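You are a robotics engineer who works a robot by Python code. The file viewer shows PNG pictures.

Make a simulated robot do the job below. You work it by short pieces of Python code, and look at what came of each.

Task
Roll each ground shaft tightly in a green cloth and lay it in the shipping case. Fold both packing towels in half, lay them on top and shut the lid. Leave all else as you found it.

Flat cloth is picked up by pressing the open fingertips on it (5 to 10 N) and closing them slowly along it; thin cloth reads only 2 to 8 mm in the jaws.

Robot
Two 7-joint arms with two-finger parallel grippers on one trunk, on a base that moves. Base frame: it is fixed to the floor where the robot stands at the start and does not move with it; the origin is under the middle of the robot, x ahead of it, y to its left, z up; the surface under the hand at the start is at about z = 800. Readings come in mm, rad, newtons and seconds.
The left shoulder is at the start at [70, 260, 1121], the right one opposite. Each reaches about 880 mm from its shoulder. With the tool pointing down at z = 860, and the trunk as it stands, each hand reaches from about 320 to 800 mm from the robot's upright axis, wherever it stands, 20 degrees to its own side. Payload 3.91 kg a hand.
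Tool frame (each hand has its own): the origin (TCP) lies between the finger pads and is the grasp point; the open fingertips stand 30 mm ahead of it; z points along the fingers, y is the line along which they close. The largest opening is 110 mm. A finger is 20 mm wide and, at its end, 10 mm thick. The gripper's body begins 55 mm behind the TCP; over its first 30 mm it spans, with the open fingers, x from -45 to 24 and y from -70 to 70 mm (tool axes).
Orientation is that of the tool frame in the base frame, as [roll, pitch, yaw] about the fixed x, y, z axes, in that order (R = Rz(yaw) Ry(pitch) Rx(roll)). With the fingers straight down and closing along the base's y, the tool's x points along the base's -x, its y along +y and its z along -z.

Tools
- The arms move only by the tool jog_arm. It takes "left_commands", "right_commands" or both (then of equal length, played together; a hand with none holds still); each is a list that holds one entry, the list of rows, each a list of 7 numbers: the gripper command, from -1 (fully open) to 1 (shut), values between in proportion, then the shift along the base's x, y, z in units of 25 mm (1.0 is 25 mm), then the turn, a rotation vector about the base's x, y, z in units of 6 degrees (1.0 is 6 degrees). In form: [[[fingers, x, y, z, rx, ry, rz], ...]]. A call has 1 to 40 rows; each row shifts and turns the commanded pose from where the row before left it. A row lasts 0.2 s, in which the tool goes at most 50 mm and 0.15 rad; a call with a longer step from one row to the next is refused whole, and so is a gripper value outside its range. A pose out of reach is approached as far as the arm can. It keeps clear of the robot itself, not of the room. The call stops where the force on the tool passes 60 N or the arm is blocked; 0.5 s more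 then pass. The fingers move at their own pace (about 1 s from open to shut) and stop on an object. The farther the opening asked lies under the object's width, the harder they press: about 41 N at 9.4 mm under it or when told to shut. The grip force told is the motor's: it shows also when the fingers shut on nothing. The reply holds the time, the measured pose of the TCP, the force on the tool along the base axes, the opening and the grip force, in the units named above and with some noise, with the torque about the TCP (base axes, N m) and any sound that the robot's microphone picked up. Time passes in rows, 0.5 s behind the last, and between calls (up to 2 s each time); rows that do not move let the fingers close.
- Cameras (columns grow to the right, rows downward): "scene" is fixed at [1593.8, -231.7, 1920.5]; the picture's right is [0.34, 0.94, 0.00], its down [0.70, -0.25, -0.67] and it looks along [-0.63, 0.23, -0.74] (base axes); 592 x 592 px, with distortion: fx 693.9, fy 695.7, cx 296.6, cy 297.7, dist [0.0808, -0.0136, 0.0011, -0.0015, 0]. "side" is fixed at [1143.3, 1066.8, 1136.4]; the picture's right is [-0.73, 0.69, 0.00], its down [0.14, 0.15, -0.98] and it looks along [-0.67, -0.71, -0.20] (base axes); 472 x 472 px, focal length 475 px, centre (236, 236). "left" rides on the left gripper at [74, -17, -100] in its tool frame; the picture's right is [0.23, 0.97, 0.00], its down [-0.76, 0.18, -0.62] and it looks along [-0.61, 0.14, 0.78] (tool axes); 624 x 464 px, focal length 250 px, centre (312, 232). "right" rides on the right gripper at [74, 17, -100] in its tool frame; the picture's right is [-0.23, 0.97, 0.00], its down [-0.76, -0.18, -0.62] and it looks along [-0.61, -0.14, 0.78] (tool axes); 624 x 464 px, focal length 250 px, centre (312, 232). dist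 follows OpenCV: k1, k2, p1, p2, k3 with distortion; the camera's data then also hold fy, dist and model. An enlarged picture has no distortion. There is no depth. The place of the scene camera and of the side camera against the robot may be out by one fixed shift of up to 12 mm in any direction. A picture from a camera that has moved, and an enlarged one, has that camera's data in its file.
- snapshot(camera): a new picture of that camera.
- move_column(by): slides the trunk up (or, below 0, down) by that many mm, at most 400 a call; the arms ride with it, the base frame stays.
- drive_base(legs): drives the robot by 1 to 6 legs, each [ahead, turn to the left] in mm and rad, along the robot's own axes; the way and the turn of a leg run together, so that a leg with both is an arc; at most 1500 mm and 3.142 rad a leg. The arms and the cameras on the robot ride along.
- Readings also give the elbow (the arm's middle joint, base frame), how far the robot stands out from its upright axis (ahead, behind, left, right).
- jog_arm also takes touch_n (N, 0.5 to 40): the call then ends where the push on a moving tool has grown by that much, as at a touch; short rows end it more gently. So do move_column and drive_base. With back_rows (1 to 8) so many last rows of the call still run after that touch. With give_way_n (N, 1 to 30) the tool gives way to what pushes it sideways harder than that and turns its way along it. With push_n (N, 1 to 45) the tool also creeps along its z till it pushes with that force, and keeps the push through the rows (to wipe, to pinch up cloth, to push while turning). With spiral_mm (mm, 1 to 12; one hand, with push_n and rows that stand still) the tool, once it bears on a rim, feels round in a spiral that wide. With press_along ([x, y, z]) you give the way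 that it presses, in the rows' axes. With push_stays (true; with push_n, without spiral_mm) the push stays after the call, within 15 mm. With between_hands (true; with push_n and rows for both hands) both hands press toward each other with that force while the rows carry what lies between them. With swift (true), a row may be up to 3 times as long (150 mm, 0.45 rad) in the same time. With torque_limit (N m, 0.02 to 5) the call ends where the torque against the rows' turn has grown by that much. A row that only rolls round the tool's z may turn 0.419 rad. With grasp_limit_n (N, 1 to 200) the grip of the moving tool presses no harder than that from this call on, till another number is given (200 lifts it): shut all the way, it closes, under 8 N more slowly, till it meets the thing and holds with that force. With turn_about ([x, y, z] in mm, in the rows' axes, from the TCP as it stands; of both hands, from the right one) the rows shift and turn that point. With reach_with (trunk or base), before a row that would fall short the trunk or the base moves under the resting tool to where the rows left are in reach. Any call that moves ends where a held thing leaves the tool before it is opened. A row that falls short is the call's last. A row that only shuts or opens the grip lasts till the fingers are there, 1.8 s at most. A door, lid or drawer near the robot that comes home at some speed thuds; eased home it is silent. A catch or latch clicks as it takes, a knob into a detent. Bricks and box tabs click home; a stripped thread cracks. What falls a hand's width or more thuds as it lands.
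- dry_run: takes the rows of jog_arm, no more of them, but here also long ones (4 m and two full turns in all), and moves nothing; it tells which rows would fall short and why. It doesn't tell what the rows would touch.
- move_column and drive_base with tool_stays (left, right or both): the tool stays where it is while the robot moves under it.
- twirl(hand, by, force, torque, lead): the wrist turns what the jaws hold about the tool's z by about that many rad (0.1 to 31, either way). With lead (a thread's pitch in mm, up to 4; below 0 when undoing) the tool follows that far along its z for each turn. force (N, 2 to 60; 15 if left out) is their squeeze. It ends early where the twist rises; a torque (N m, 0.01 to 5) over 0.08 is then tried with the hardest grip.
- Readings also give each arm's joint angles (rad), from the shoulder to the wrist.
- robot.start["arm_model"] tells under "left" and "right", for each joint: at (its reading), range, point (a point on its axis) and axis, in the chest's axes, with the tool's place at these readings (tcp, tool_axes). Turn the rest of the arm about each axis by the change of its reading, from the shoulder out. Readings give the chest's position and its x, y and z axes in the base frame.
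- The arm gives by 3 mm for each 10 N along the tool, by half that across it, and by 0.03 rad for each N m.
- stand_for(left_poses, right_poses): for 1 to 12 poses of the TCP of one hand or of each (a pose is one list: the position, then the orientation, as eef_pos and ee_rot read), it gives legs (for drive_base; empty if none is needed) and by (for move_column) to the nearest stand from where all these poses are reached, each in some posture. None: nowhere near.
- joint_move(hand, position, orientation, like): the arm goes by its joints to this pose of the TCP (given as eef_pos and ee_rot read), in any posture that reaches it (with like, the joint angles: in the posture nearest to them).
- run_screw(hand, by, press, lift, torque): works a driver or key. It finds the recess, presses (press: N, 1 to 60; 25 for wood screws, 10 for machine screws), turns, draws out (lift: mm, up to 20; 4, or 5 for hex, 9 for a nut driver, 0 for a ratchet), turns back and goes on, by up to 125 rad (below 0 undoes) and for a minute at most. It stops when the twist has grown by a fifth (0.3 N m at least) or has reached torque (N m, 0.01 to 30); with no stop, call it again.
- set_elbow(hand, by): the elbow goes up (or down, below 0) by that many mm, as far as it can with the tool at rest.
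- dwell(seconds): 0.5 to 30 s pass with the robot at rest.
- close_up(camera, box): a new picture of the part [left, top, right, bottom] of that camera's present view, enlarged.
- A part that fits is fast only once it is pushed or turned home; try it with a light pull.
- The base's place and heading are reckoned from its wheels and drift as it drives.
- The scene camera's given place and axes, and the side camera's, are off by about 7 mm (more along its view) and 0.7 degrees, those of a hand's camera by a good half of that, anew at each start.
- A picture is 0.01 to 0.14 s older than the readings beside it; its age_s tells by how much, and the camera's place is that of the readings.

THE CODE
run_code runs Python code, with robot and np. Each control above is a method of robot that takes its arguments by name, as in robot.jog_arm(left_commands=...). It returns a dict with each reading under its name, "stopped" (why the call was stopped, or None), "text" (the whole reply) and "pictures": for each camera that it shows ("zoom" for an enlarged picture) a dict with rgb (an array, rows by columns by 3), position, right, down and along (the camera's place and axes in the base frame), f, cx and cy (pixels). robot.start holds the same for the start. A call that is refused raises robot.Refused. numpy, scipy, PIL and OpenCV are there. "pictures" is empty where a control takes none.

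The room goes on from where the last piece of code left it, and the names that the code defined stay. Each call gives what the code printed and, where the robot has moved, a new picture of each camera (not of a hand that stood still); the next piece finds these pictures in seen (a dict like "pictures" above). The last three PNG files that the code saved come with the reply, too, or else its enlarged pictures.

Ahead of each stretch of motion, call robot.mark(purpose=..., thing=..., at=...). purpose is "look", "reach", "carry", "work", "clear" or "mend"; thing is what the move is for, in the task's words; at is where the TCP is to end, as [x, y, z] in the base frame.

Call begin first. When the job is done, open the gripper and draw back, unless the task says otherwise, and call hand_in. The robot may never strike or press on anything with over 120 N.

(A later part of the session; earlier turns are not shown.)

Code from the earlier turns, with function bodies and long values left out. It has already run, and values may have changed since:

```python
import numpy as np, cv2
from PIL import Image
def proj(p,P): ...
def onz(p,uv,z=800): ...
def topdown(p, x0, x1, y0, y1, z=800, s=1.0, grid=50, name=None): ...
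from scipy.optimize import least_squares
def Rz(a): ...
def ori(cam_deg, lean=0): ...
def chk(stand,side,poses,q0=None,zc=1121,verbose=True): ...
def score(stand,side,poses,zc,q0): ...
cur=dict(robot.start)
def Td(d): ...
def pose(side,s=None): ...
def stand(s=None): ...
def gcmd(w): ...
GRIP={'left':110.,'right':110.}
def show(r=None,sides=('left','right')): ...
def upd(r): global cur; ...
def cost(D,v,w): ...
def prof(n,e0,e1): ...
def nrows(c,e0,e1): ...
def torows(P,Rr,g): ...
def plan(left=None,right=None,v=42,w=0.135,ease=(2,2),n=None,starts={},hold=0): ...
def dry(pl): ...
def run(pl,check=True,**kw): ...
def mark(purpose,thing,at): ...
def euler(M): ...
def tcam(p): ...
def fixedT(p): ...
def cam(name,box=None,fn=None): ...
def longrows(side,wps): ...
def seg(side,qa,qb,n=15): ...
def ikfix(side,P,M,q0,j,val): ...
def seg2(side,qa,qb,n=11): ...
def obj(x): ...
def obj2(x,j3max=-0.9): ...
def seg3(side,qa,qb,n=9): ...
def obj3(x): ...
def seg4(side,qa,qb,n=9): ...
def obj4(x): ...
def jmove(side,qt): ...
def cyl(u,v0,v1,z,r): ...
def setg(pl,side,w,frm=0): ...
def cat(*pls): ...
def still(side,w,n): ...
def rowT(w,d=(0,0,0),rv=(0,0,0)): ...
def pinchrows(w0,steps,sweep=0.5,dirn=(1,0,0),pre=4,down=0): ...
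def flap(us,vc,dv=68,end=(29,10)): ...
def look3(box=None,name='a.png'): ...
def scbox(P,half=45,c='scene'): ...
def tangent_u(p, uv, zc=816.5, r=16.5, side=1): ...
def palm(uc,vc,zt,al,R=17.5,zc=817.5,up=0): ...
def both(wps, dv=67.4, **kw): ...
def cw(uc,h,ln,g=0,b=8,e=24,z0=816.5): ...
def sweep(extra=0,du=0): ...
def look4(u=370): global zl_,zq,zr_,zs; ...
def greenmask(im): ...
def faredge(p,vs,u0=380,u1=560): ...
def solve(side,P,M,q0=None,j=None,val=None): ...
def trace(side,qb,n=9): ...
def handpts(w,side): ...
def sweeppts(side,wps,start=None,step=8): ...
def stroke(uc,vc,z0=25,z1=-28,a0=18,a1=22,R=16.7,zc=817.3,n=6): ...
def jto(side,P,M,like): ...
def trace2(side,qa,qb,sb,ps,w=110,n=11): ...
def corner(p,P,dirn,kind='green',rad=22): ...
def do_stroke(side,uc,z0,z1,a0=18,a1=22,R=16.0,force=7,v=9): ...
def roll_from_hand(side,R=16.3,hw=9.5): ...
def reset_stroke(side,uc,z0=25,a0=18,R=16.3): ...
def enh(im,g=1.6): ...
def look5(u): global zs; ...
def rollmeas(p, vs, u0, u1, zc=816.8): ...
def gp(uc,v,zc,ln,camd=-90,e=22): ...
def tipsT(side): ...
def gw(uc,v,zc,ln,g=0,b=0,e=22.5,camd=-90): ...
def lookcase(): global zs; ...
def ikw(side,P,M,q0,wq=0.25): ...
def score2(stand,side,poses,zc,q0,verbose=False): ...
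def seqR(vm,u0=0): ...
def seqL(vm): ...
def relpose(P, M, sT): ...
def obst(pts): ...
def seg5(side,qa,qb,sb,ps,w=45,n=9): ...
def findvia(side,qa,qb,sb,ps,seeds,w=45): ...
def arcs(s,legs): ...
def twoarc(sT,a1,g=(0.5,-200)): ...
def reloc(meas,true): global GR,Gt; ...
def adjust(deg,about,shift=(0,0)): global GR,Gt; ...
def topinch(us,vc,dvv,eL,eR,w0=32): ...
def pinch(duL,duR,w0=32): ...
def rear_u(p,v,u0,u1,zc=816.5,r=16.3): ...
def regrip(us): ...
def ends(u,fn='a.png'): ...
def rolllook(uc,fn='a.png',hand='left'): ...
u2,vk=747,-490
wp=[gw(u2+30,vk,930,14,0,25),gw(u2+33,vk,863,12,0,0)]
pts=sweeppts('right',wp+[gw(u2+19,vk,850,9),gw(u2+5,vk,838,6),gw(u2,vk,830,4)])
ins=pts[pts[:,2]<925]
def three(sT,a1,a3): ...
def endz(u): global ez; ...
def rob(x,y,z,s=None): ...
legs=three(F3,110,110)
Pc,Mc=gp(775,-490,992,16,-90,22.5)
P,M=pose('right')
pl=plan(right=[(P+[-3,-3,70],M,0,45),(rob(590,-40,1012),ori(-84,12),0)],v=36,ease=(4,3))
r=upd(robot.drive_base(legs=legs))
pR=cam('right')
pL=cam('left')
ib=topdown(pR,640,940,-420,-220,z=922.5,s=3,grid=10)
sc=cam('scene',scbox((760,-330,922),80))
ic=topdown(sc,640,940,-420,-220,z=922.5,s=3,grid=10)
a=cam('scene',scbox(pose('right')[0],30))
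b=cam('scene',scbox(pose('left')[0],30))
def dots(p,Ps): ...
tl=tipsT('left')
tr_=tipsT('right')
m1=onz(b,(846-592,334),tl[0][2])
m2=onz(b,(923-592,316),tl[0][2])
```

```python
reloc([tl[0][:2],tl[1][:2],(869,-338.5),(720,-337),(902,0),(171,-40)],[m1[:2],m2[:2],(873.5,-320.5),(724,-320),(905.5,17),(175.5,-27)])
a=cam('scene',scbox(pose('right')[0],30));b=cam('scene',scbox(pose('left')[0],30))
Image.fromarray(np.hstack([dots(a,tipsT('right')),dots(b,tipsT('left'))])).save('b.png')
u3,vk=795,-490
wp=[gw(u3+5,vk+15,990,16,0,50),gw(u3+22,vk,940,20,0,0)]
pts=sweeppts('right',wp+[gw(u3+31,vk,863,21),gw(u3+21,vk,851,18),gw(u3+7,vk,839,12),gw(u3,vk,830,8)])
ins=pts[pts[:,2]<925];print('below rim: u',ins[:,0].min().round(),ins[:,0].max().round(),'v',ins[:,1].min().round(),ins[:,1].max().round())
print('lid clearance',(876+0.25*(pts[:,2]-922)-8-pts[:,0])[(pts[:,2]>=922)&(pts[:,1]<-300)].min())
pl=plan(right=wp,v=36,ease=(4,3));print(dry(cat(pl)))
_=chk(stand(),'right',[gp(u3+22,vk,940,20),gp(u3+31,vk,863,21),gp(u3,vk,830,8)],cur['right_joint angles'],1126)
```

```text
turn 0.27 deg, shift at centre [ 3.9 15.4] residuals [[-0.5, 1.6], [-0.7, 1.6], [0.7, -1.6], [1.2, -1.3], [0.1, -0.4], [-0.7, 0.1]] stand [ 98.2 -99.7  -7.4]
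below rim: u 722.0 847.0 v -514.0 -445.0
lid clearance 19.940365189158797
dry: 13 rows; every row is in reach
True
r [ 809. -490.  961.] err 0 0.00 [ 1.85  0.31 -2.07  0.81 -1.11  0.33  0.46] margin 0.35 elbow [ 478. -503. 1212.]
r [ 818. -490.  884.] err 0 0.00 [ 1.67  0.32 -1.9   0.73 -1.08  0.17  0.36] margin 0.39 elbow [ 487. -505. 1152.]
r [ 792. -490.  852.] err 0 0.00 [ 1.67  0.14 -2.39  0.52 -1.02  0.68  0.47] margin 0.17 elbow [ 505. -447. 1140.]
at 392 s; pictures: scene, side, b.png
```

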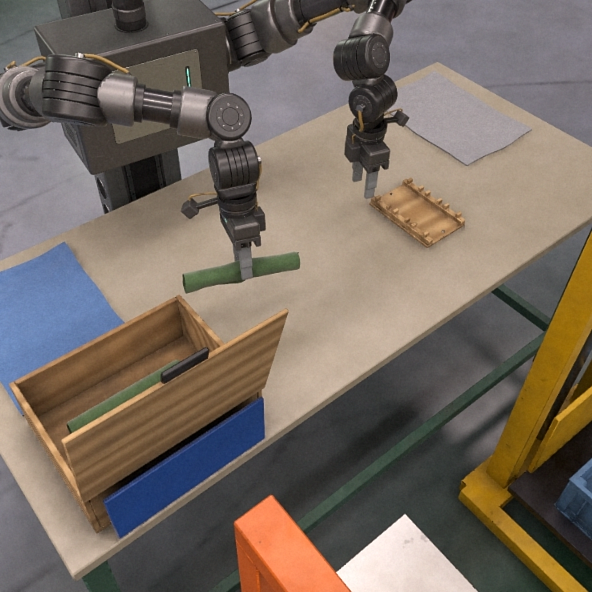

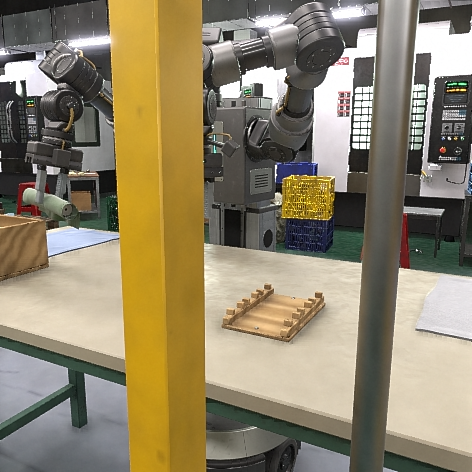

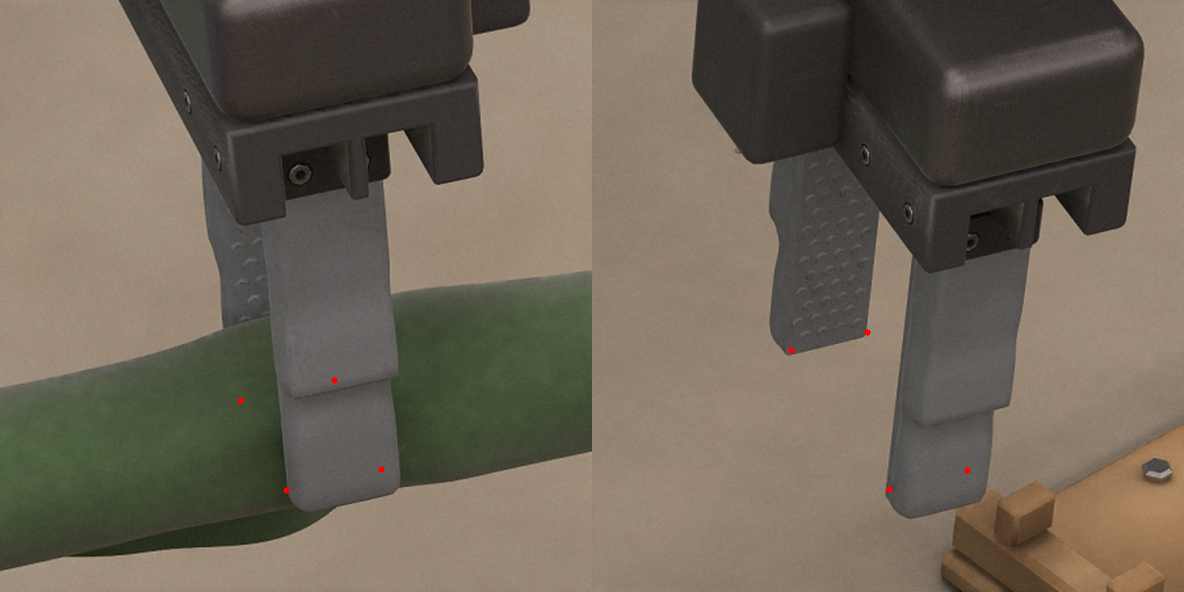

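```python
mark('carry','rolled shaft',gp(u3,vk,830,11,-90,22.5)[0])
r=run(pl,check=False)
pR=cam('right')
ia=topdown(pR,640,900,-620,-340,z=829.7,s=3,grid=10);ib=topdown(pR,640,900,-620,-340,z=922.5,s=3,grid=10)
Image.fromarray(enh(np.hstack([ia,ib]),1.2)).save('a.png');print(pR['position'])
```

```text
t 395.8 stopped: None stand [ 98.2 -99.7  -7.4] chest z 1127.0
  right [ 808.5 -490.1  961.6] x [-0. -1.  0.] z [ 0.34 -0.   -0.94] w 31.9 gf 41.1 F [ 0.1  0.4 -9.9] Mo [-0.06  0.1  -0.02] q [ 1.9   0.31 -2.21  0.88 -1.    0.41  0.57]
  extra {"right joints allow a turn about the tool's z of": [2.967, -3.84], 'stops so far': 1}
[ 751.5835018  -564.59803741 1053.35658137]
at 396 s; pictures: scene, right, side, a.png
```

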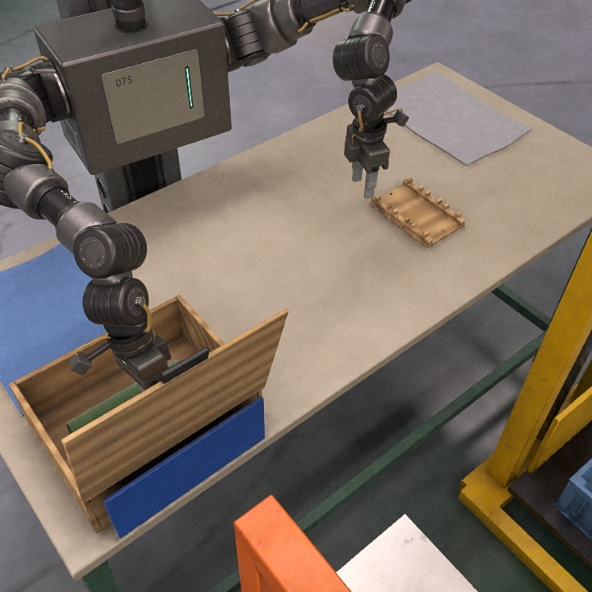

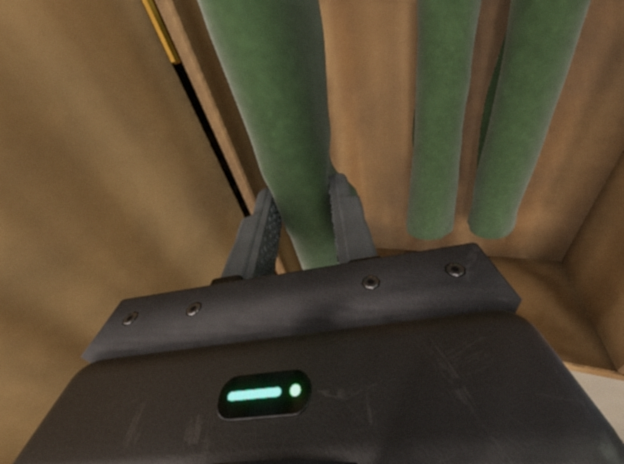

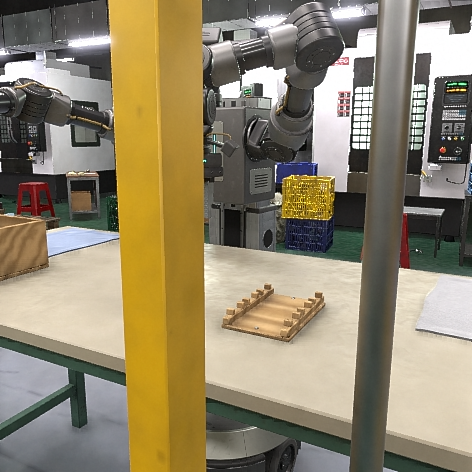

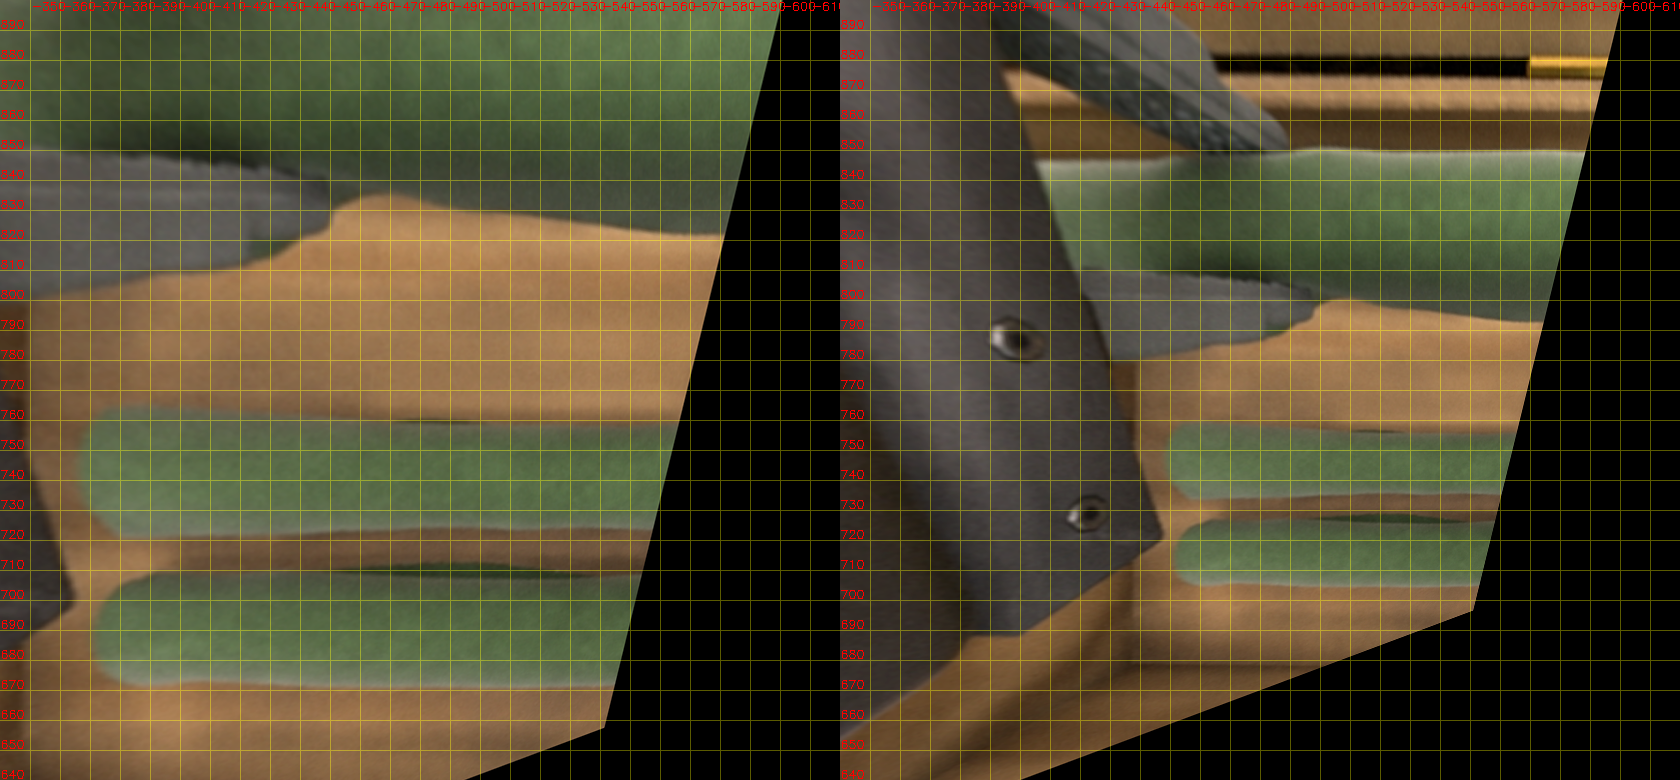

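```python
wp=[gw(u3+33,vk,868,21,0,8),gw(u3+25,vk,853,19,0,6),gw(u3+9,vk,840,15,0,5),gw(u3+1,vk,833.5,11,0,0)]
pts=sweeppts('right',wp)
ins=pts[pts[:,2]<925];print('below rim: u',ins[:,0].min().round(),ins[:,0].max().round())
print('lid clearance',(876+0.25*(pts[:,2]-922)-8-pts[:,0])[(pts[:,2]>=922)].min())
a=plan(right=[gw(u3+33,vk,868,21,0,0)],v=22,ease=(3,2))
b=plan(right=wp[1:],v=9,w=0.09,ease=(1,2),starts={'right':gp(u3+33,vk,868,21,-90,22.5)})
r=run(cat(a,b))
lookcase()
```

```text
below rim: u 719.0 844.0
lid clearance 19.493719433610522
dry: 13 rows; every row is in reach
t 399.4 stopped: None stand [ 98.2 -99.7  -7.4] chest z 1127.0
  right [ 791.6 -489.4  855.6] x [-0. -1. -0.] z [ 0.19  0.   -0.98] w 31.9 gf 40.8 F [ 0.   0.1 -9.2] Mo [0.01 0.08 0.  ] q [ 1.71  0.24 -2.26  0.72 -1.    0.49  0.52]
  extra {"right joints allow a turn about the tool's z of": [2.967, -3.665], 'stops so far': 1}
at 399 s; pictures: scene, right, side, a.png
```

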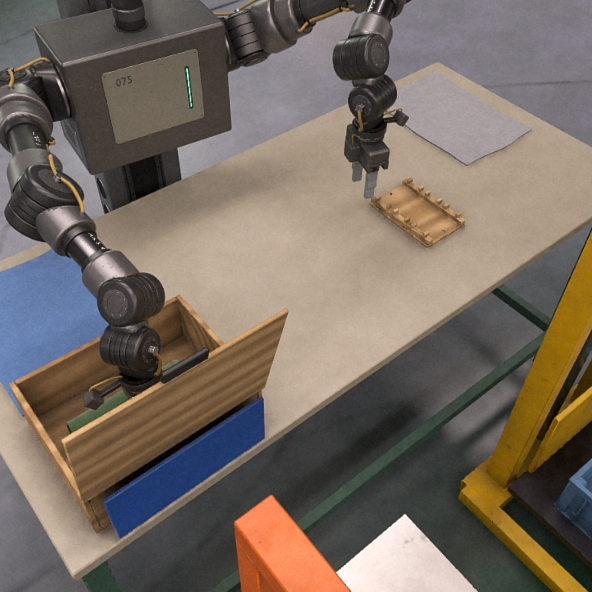

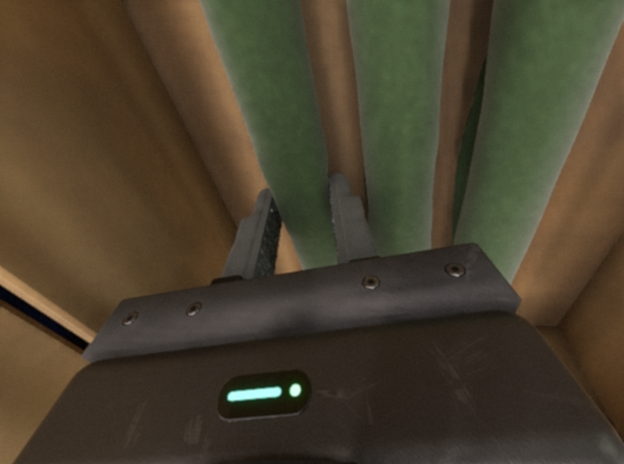

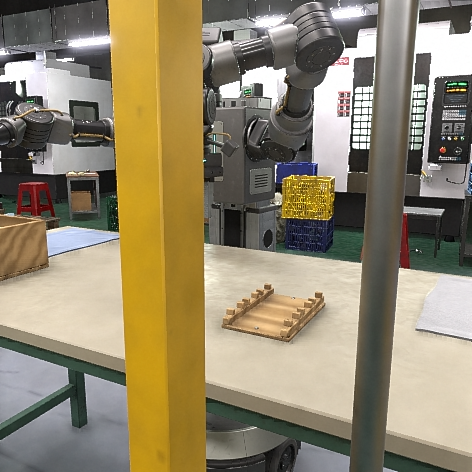

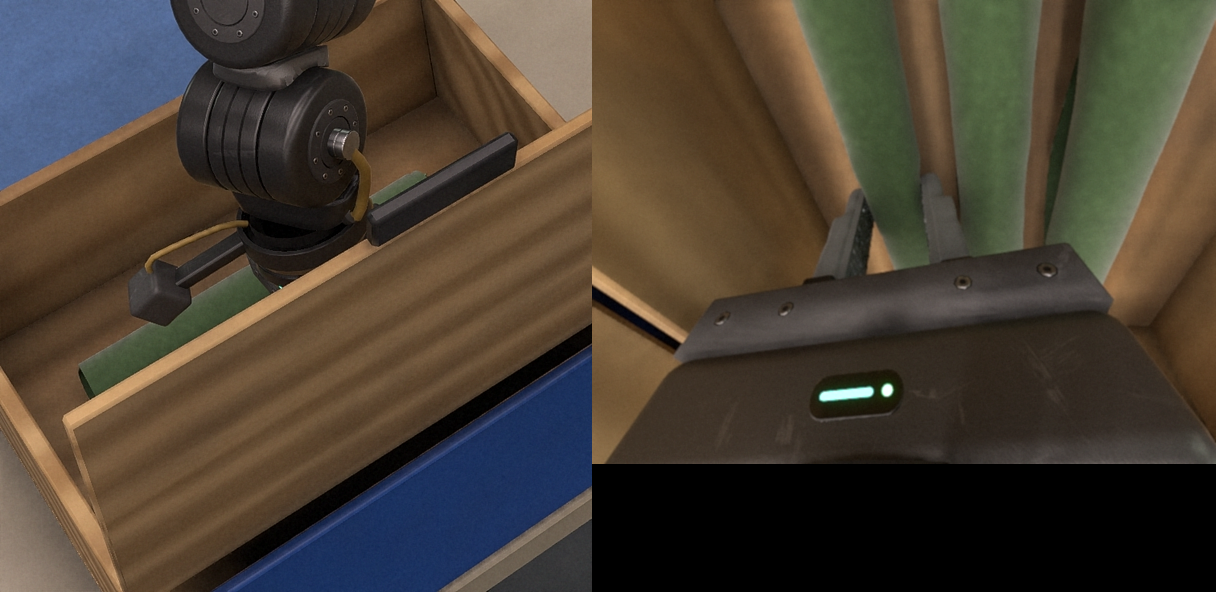

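```python
rows=[rowT(0,(-0.2,0,-1.25))]*5+[rowT(0)]
r=run({'right_commands':[rows]},check=False,touch_n=8)
if pose('right')[0][2]<853.5 and Td(cur['right_wrist_force'])[2]>-8.5 or r['stopped']:
    P,M=pose('right')
    mark('clear','rolled shaft',P+[-40,0,135])
    rel=[rowT(35,(0,0,-0.8)),rowT(35),rowT(39),rowT(41)]
    GRIP['right']=41
    a=plan(right=[(P+[-8,0,40],M,41,15),(P+[-40,0,135],M,41)],starts={'right':(P+[0,0,-0.8],M)},v=26,ease=(3,2))
    a['right_commands'][0]=rel+a['right_commands'][0]
    r=run(a)
    pR=cam('right')
    ia=topdown(pR,640,880,-620,-340,z=829.7,s=3,grid=10)
    Image.fromarray(enh(ia,1.2)).save('a.png')
```

```text
t 401.2 stopped: stopped in row 6 (right hand): the force on the tool changed by as much as was asked; the commanded pose now lies on the row's line, as far along as the tool got stand [ 98.2 -99.7  -7.4] chest z 1126.9
  right [ 789.9 -489.8  853.6] x [-0. -1. -0.] z [ 0.2   0.   -0.98] w 31.9 gf 40.5 F [ 0.4  0.5 -6.6] Mo [ 0.05  0.02 -0.01] q [ 1.71  0.25 -2.25  0.74 -1.    0.48  0.52]
  extra {"right joints allow a turn about the tool's z of": [2.967, -3.665], 'stops so far': 1, 'stopped in row 6 (right hand)': "the force on the tool changed by as much as was asked; the commanded pose now lies on the row's line, as far along as the tool got"}
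dry: 12 rows; every row is in reach
t 404.9 stopped: None stand [ 98.2 -99.7  -7.4] chest z 1127.0
  right [ 751.1 -490.6  987.8] x [-0.   -1.   -0.01] z [ 0.2   0.01 -0.98] w 42.0 gf 0.2 F [ 0.   0.1 -0.2] Mo [-0.01 -0.01  0.  ] q [ 1.98  0.37 -2.14  1.02 -1.22  0.45  0.54]
  extra {"right joints allow a turn about the tool's z of": [2.618, -3.84], 'stops so far': 1}
at 405 s; pictures: scene, right, side, a.png
```

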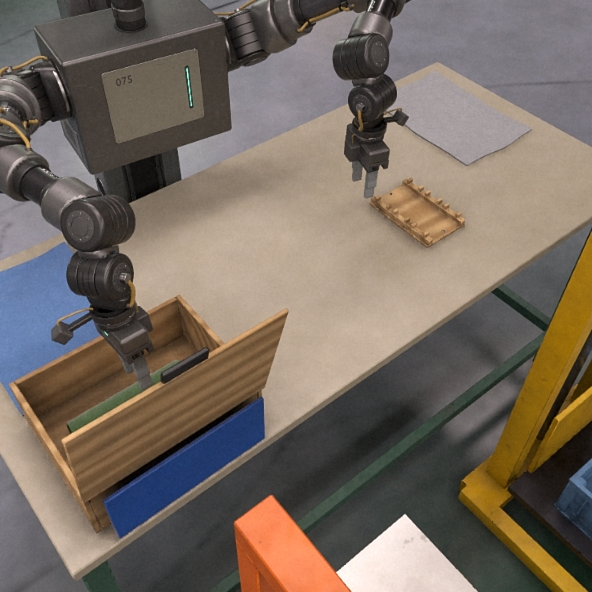

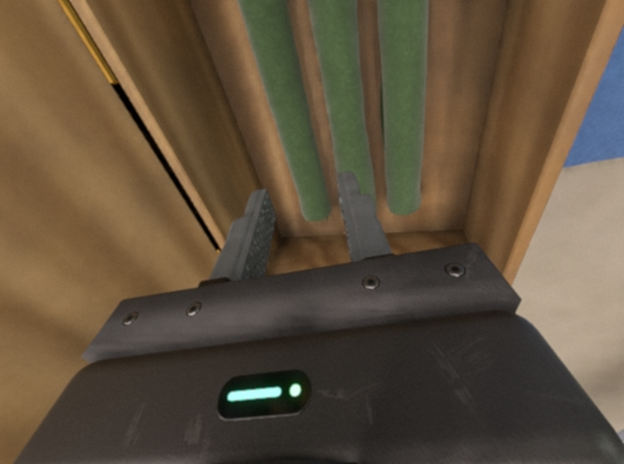

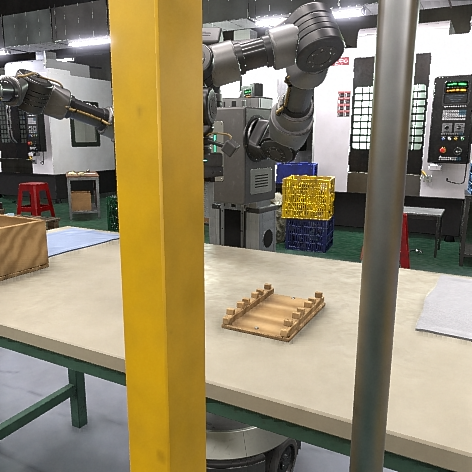

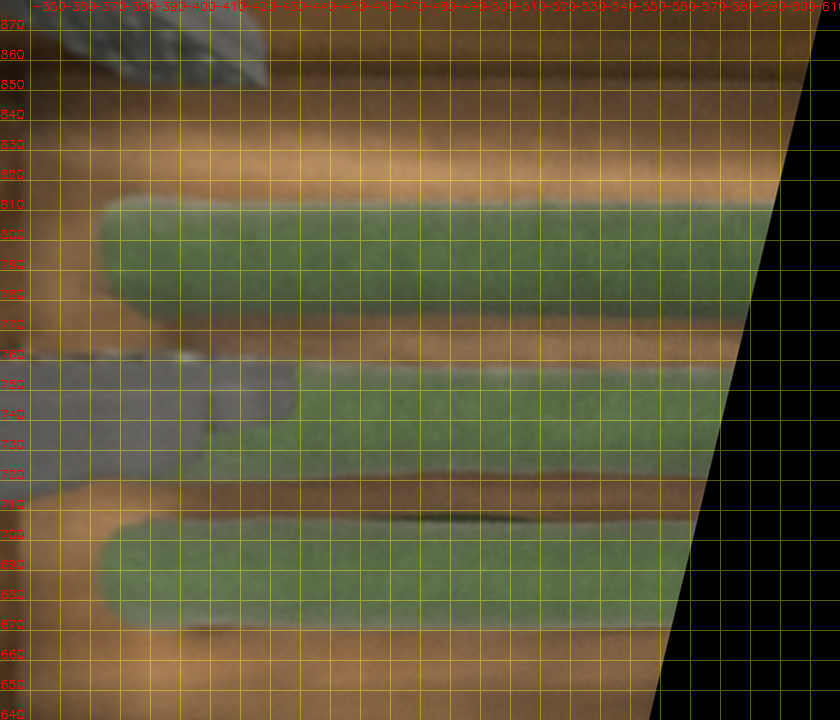

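```python
sg=cam('scene',scbox((398,700,803),100));sbl=cam('scene',[0,225,210,435])
ia=topdown(sg,160,620,540,880,z=805.5,s=2,grid=20);ib=topdown(sbl,160,620,-690,-350,z=805.5,s=2,grid=20)
Image.fromarray(np.hstack([ia,ib])).save('a.png')
qL0=[1.85,0.2,-2.1,1.4,-1.15,0.3,0.9];qR0=[1.85,0.0,-2.05,1.4,-1.15,0.3,1.7]
def two(st,poses,zc=1126,dv=70):
    L=score(st,'left',[(np.array(P)+[0,dv,0],ori(90,ln)) for P,ln in poses],zc,qL0)
    R=score(st,'right',[(np.array(P)-[0,dv,0],ori(-90,ln)) for P,ln in poses],zc,qR0)
    return round(L,2),round(R,2)
for st in[(-100,460,19),(-50,430,30),(0,400,40),(30,370,45),(40,340,50),(40,300,60)]:
    print(st,two(st,[((398,697,835),0),((398,697,950),0),((398,697,1075),0)]))
for st in[(110,-300,-15),(120,-300,-10),(120,-320,-15),(120,-280,-20),(120,-260,-25),(125,-300,-20),(125,-330,-10)]:
    print(st,two(st,[((560,-488,1050),0),((700,-488,1010),10),((770,-488,935),18),((808,-488,885),22),((760,-488,990),20)]))
```

```text
(-100, 460, 19) (np.float64(0.33), np.float64(0.31))
(-50, 430, 30) (np.float64(0.36), np.float64(0.36))
(0, 400, 40) (np.float64(0.34), np.float64(0.36))
(30, 370, 45) (np.float64(0.33), np.float64(0.36))
(40, 340, 50) (np.float64(0.24), np.float64(0.35))
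(40, 300, 60) (np.float64(-0.08), np.float64(0.3))
(110, -300, -15) (np.float64(0.28), np.float64(0.35))
(120, -300, -10) (np.float64(0.17), np.float64(0.33))
(120, -320, -15) (np.float64(0.3), np.float64(0.36))
(120, -280, -20) (np.float64(0.29), np.float64(0.25))
(120, -260, -25) (np.float64(0.29), np.float64(0.07))
(125, -300, -20) (np.float64(0.3), np.float64(0.24))
(125, -330, -10) (np.float64(0.28), np.float64(0.35))
at 405 s; pictures: a.png
```

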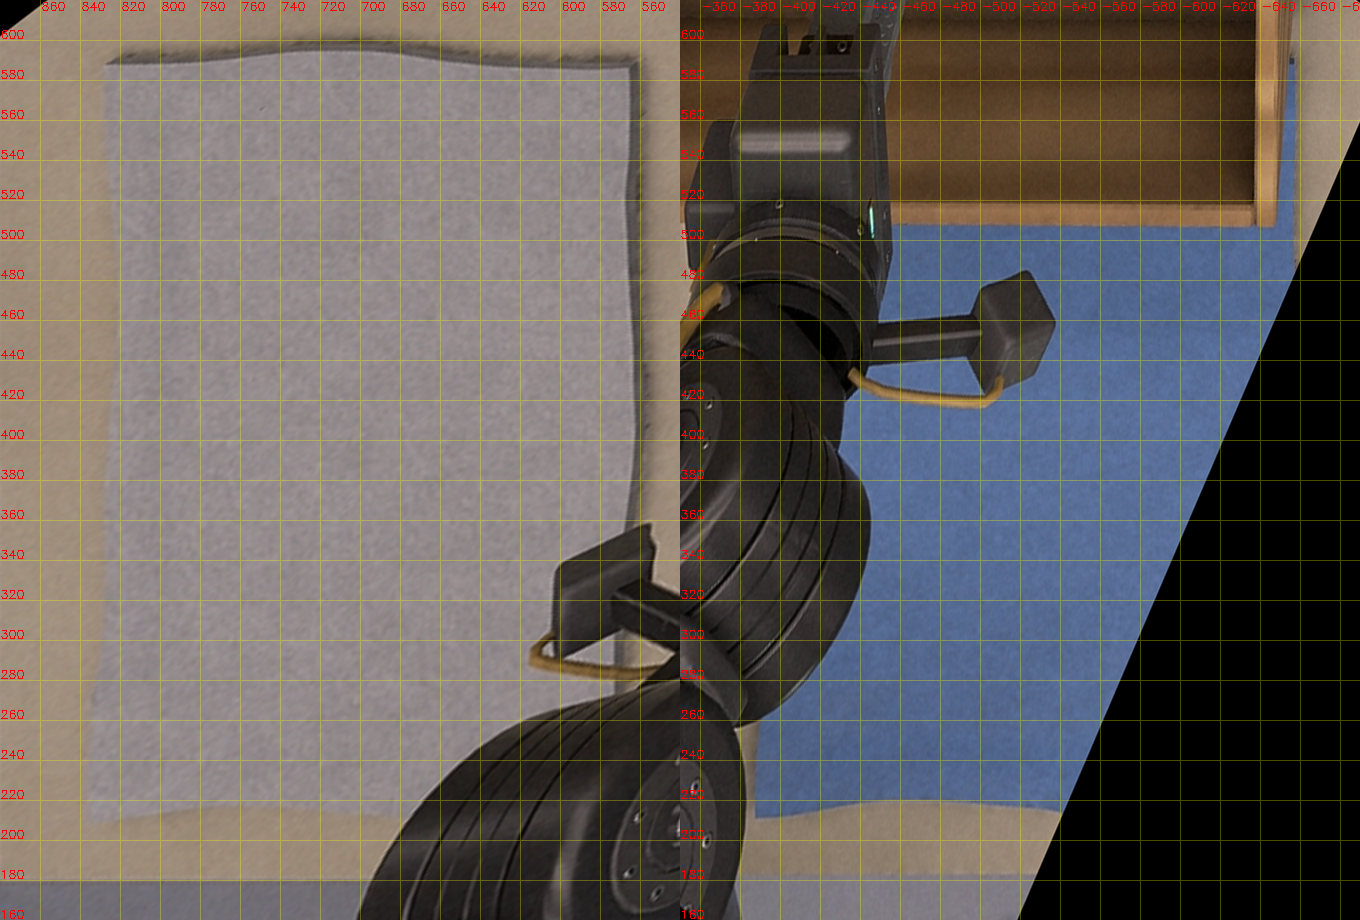

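```python
G=(-10,395,38)
def colclear(tr):
    c=np.array([(x,y,0) for x in(-60,-240) for y in(-95,95)],float)
    return min(175.5-(c@Rz(h).T)[:,0].max()-x for x,y,h in tr)
def path4(sT,l1,a2,a4,g=(0.5,300)):
    s=stand();dt=np.radians(sT[2]-s[2])
    L=lambda x:[list(map(float,l1)),[float(a2),float(x[0])],[float(x[1]),0.],[float(a4),float(dt-l1[1]-x[0])]]
    o=least_squares(lambda x:arcs(s,L(x))[-1][:2]-np.array(sT[:2]),g,x_scale=[1,200]);return L(o.x)
for l1 in[(-140,1.1),(-170,1.0),(-200,0.9)]:
    lg=path4(G,l1,90,110);tr=arcs(stand(),lg);print(np.round(lg,2).tolist(),round(colclear(tr)),tr[19::20].round().tolist())
ut,vt,dt_=401,696,70
def pair(P,ln=0,yaw=0,dv=70):
    d=Rz(yaw)@np.array([0,dv,0.]);P=np.array(P,float)
    return (P+d,ori(90+yaw,ln)),(P-d,ori(-90+yaw,ln))
L_,R_=pair((ut,vt,965));Lr=relpose(*L_,G);Rr_=relpose(*R_,G);print(Lr[0],Rr_[0])
pl=plan(left=[(Lr[0],Lr[1],50)],right=[((650,-400,985),None,46,60),(Rr_[0],Rr_[1],50)],ease=(3,3))
L2,R2=pair((ut,vt,840));L2r=relpose(*L2,G);R2r=relpose(*R2,G)
L3,R3=pair((ut,vt,1080));L3r=relpose(*L3,G);R3r=relpose(*R3,G)
p2=plan(left=[(L2r[0],L2r[1],50),(L3r[0],L3r[1],50)],right=[(R2r[0],R2r[1],50),(R3r[0],R3r[1],50)],starts={'left':Lr,'right':Rr_})
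print(dry(cat(pl,p2)))
```

```text
[[-140.0, 1.1], [90.0, 0.73], [369.26, 0.0], [110.0, -1.04]] 53 [[-23.0, -154.0, 56.0], [-3.0, -68.0, 97.0], [-50.0, 298.0, 97.0], [-10.0, 395.0, 38.0]]
[[-170.0, 1.0], [90.0, 0.77], [374.71, 0.0], [110.0, -0.98]] 90 [[-54.0, -159.0, 50.0], [-27.0, -75.0, 94.0], [-53.0, 298.0, 94.0], [-10.0, 395.0, 38.0]]
[[-200.0, 0.9], [90.0, 0.81], [379.2, 0.0], [110.0, -0.92]] 129 [[-85.0, -161.0, 44.0], [-52.0, -80.0, 91.0], [-56.0, 299.0, 91.0], [-10.0, 395.0, 38.0]]
[ 650.99596304 -131.69590058  965.        ] [ 551.33874395 -230.02411974  965.        ]
dry: 23 rows; every row is in reach
True
at 405 s; pictures: scene, side
```

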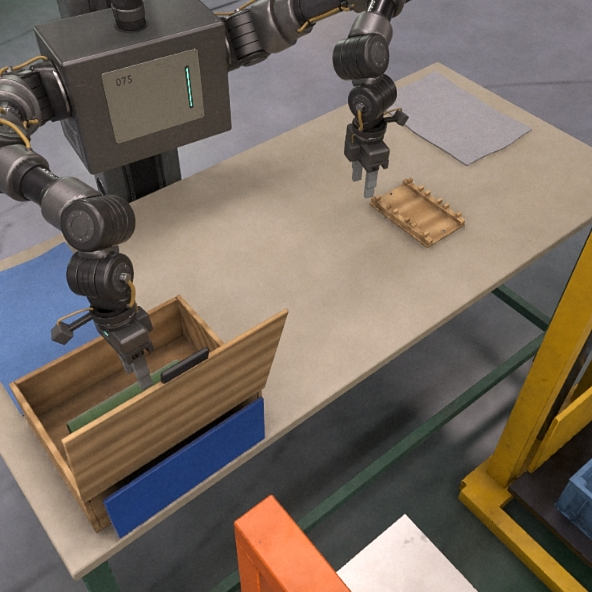

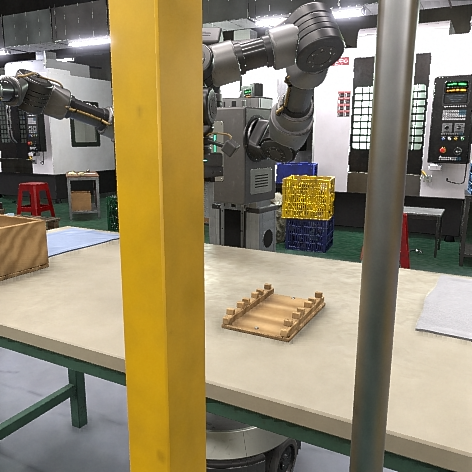

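```python
mark('reach','packing towel',(ut,vt+70,836))
r=run(pl,check=False)
lg=path4(G,(-195,0.92),90,110)
r=upd(robot.drive_base(legs=lg));show(r)
pL=cam('left');pR=cam('right')
ia=topdown(pL,160,620,540,880,z=805.5,s=1.6,grid=20);ib=topdown(pR,160,620,540,880,z=805.5,s=1.6,grid=20)
Image.fromarray(np.hstack([ia,ib])).save('a.png')
a=cam('scene',scbox(pose('right')[0],30));b=cam('side',scbox((pose('left')[0]+pose('right')[0])/2,70,'side'))
im=np.zeros((592,592+472,3),np.uint8);im[:,:592]=dots(a,tipsT('right'));im[:472,592:]=dots(b,np.vstack([tipsT('left'),tipsT('right')]))
Image.fromarray(im).save('b.png')
```

```text
t 407.8 stopped: None stand [ 98.2 -99.8  -7.4] chest z 1127.8
  left [ 651.1 -132.2  964.9] x [ 0.71  0.7  -0.  ] z [-0.  0. -1.] w 49.9 gf 0.1 F [0.2 0.  0.8] Mo [-0.    0.02 -0.02] q [ 2.09 -0.02 -2.13  1.48 -1.05  0.57  0.83]
  right [ 551.1 -229.7  964.6] x [-0.71 -0.7   0.  ] z [ 0.   -0.01 -1.  ] w 49.0 gf 0.0 F [ 0.   0.1 -0.3] Mo [0. 0. 0.] q [ 2.04  0.18 -1.87  1.9  -1.22  0.37  2.37]
  extra {"left joints allow a turn about the tool's z of": [4.014, -2.269], "right joints allow a turn about the tool's z of": [0.524, -5.585], 'stops so far': 1}
t 417.5 stopped: None stand [-62.6 397.4  42.3] chest z 1127.8
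  left [319.  796.4 964.6] x [-0.08  1.    0.  ] z [-0. -0. -1.] w 49.9 gf 0.1 F [0.3 0.1 0.4] Mo [-0.03  0.02 -0.03] q [ 2.09 -0.01 -2.13  1.48 -1.06  0.56  0.83]
  right [328.7 656.5 964.6] x [ 0.08 -1.    0.  ] z [ 0. -0. -1.] w 49.0 gf 0.0 F [ 0.1  0.1 -0.2] Mo [-0.    0.02  0.  ] q [ 2.04  0.18 -1.87  1.9  -1.23  0.37  2.37]
  extra {'stops so far': 1}
at 417 s; pictures: scene, right, left, side, a.png, b.png
```

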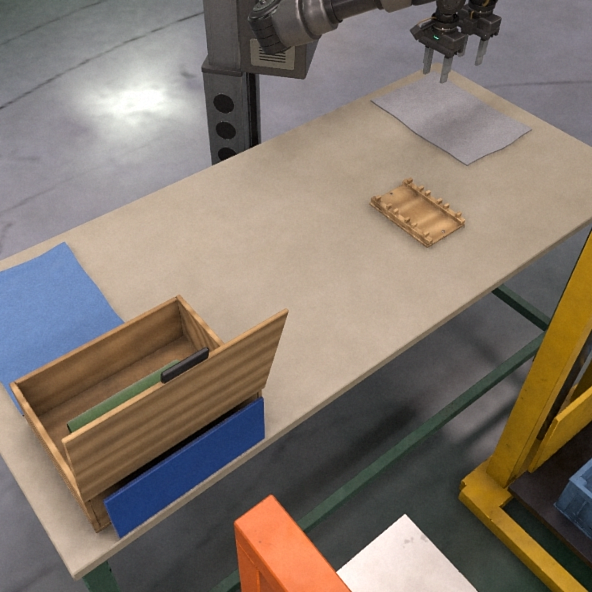

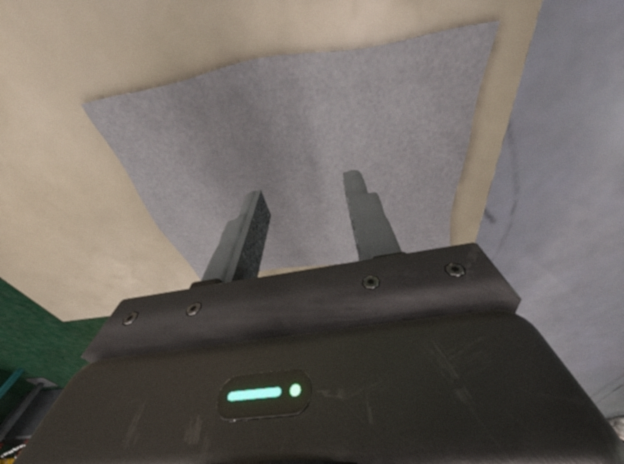

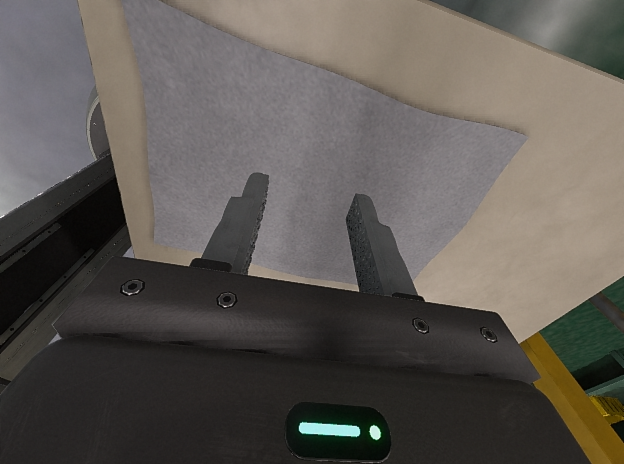

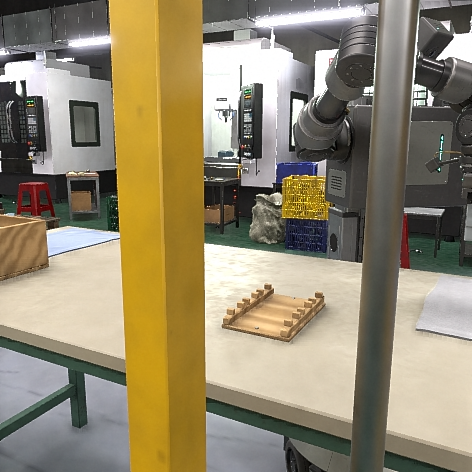

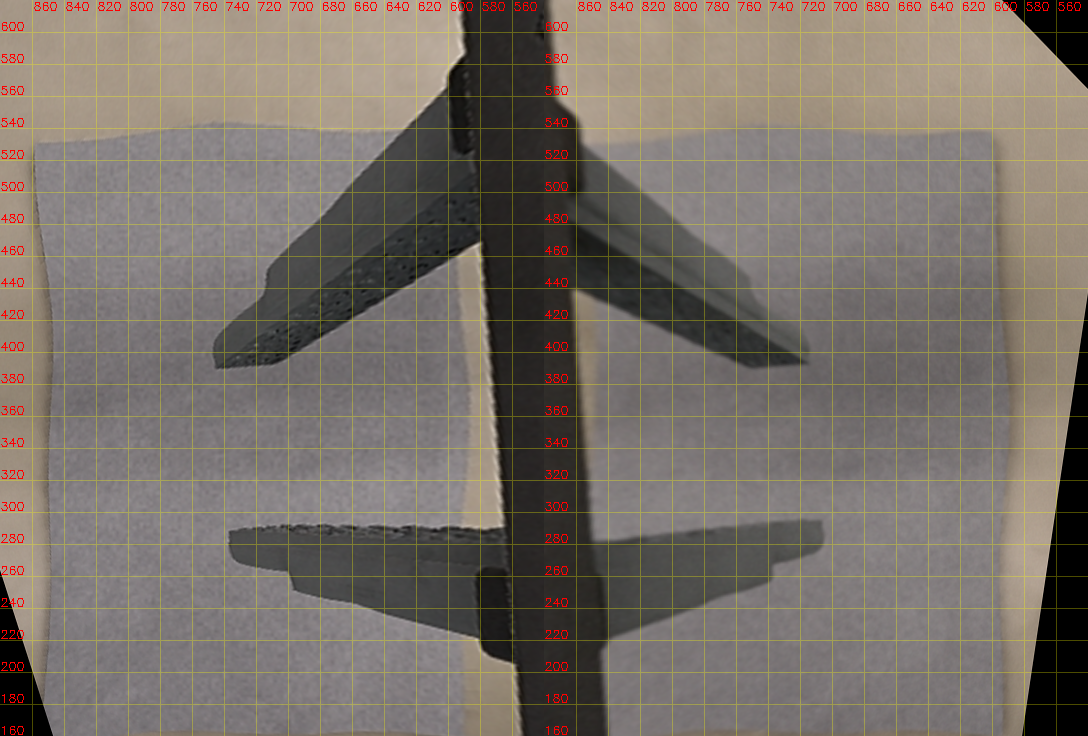

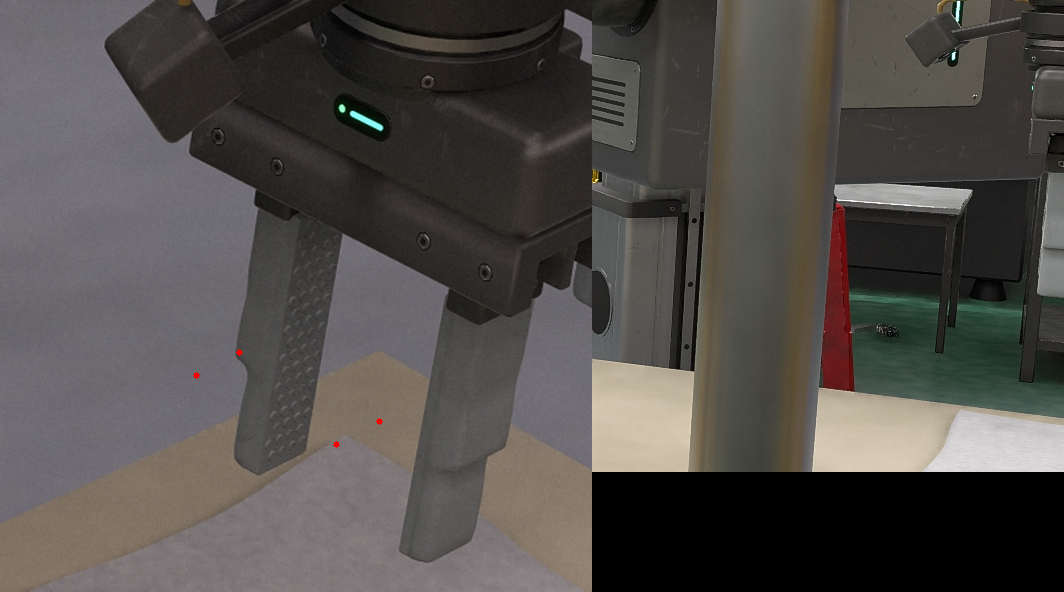

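```python
sg=cam('scene',scbox((398,700,803),100));Image.fromarray(sg['rgb']).save('b.png')
mR=[onz(pR,(497,20),805.5),onz(pR,(83,104),805.5)];mL=[onz(pL,(527,136),805.5),onz(pL,(153,240),805.5)]
print(np.round(mR,1),np.round(mL,1))
tr4=[(207.5,572.5),(586,565),(587.5,827),(207.5,572.5)]
reloc([m[:2] for m in mR+mL],tr4)
pL=cam('left');pR=cam('right')
ia=topdown(pL,160,620,540,880,z=805.5,s=1.6,grid=20);ib=topdown(pR,160,620,540,880,z=805.5,s=1.6,grid=20);ic=topdown(sg,160,620,540,880,z=805.5,s=1.6,grid=20)
Image.fromarray(enh(np.hstack([ia,ib,ic]),1.1)).save('a.png')
a=cam('scene',scbox(pose('right')[0],30));Image.fromarray(dots(a,tipsT('right'))).save('c.png')
show()
```

```text
[[161.8 593.2 805.5]
 [535.2 599.7 805.5]] [[528.4 858.2 805.5]
 [158.6 595.6 805.5]]
turn -1.86 deg, shift at centre [ 51.1 -27.4] residuals [[3.3, -0.7], [-1.8, 1.1], [-1.7, -2.3], [0.2, 1.8]] stand [-19.9 383.4  40.4]
t 417.5 stopped: None stand [-19.9 383.4  40.4] chest z 1127.8
  left [374.5 769.8 964.6] x [-0.05  1.    0.  ] z [-0. -0. -1.] w 49.9 gf 0.1 F [0.3 0.1 0.4] Mo [-0.02  0.02 -0.03] q [ 2.09 -0.01 -2.13  1.48 -1.06  0.56  0.83]
  right [379.7 629.6 964.6] x [ 0.05 -1.    0.  ] z [ 0. -0. -1.] w 49.0 gf 0.0 F [ 0.1  0.1 -0.2] Mo [-0.    0.02  0.  ] q [ 2.04  0.18 -1.87  1.9  -1.23  0.37  2.37]
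  extra {'stops so far': 1}
at 417 s; pictures: b.png, a.png, c.png
```

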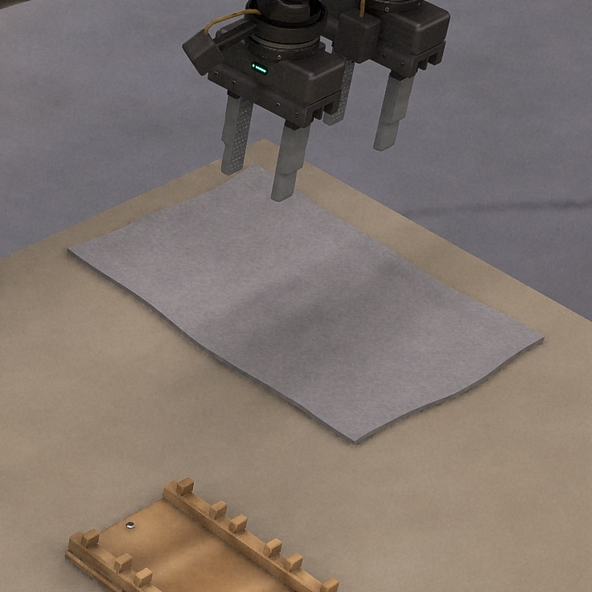

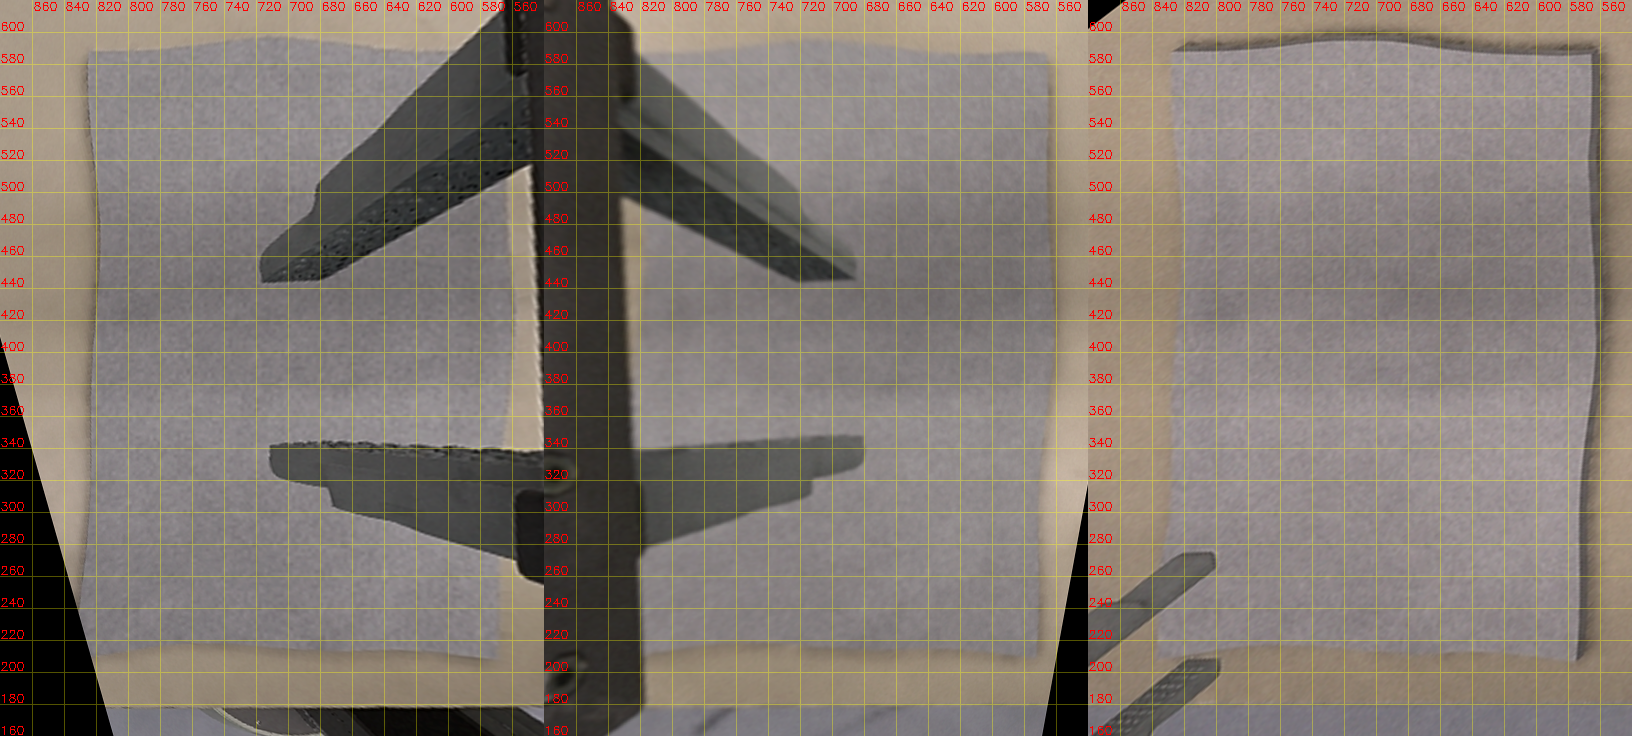

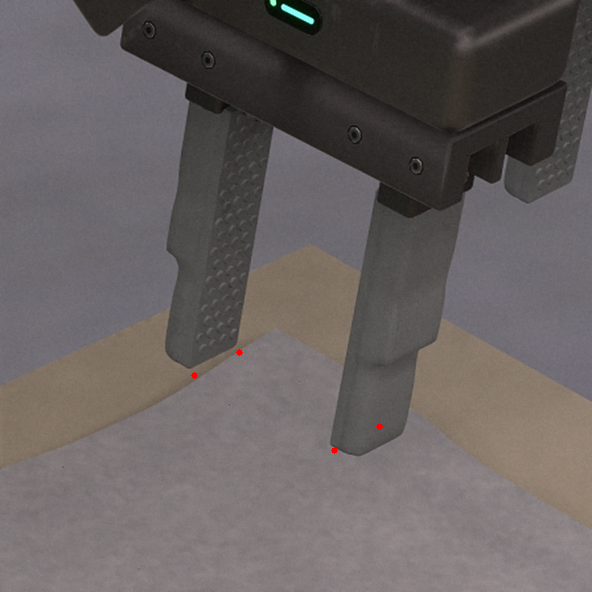

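```python
def towelpinch(ut,vt,name='a.png',w0=50,yaw=0):
    L_,R_=pair((ut,vt,837.5),0,yaw)
    mark('reach','packing towel',L_[0])
    up=np.array([0,0,35.])
    r=run(plan(left=[(L_[0]+up,L_[1],w0,25),(L_[0],L_[1],w0)],right=[(R_[0]+up,R_[1],w0,25),(R_[0],R_[1],w0)],v=30,ease=(3,4)))
    return r
r=towelpinch(401,696)
sg=cam('scene',scbox((400,696,820),75),'a.png')
pL=cam('left');pR=cam('right')
ia=topdown(pL,160,620,680,880,z=805.5,s=1.8,grid=20);ib=topdown(pR,160,620,520,720,z=805.5,s=1.8,grid=20)
Image.fromarray(enh(np.hstack([ia,ib]),1.1)).save('b.png')
```

```text
dry: 8 rows; every row is in reach
t 419.5 stopped: None stand [-19.9 383.4  40.4] chest z 1127.5
  left [400.6 766.3 837.1] x [0. 1. 0.] z [-0.  0. -1.] w 49.9 gf 0.0 F [0.1 0.1 0.9] Mo [-0.01  0.   -0.03] q [ 1.83 -0.11 -2.22  1.31 -0.97  0.42  0.75]
  right [400.2 626.  837.6] x [-0. -1.  0.] z [-0.  0. -1.] w 49.0 gf 0.1 F [-0.1  0.1 -0.3] Mo [-0.01 -0.01  0.01] q [ 1.8   0.18 -2.01  1.84 -1.13  0.12  2.34]
  extra {"left joints allow a turn about the tool's z of": [4.014, -2.443], "right joints allow a turn about the tool's z of": [0.698, -5.411], 'stops so far': 1}
at 420 s; pictures: scene, right, left, side, a.png, b.png
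```

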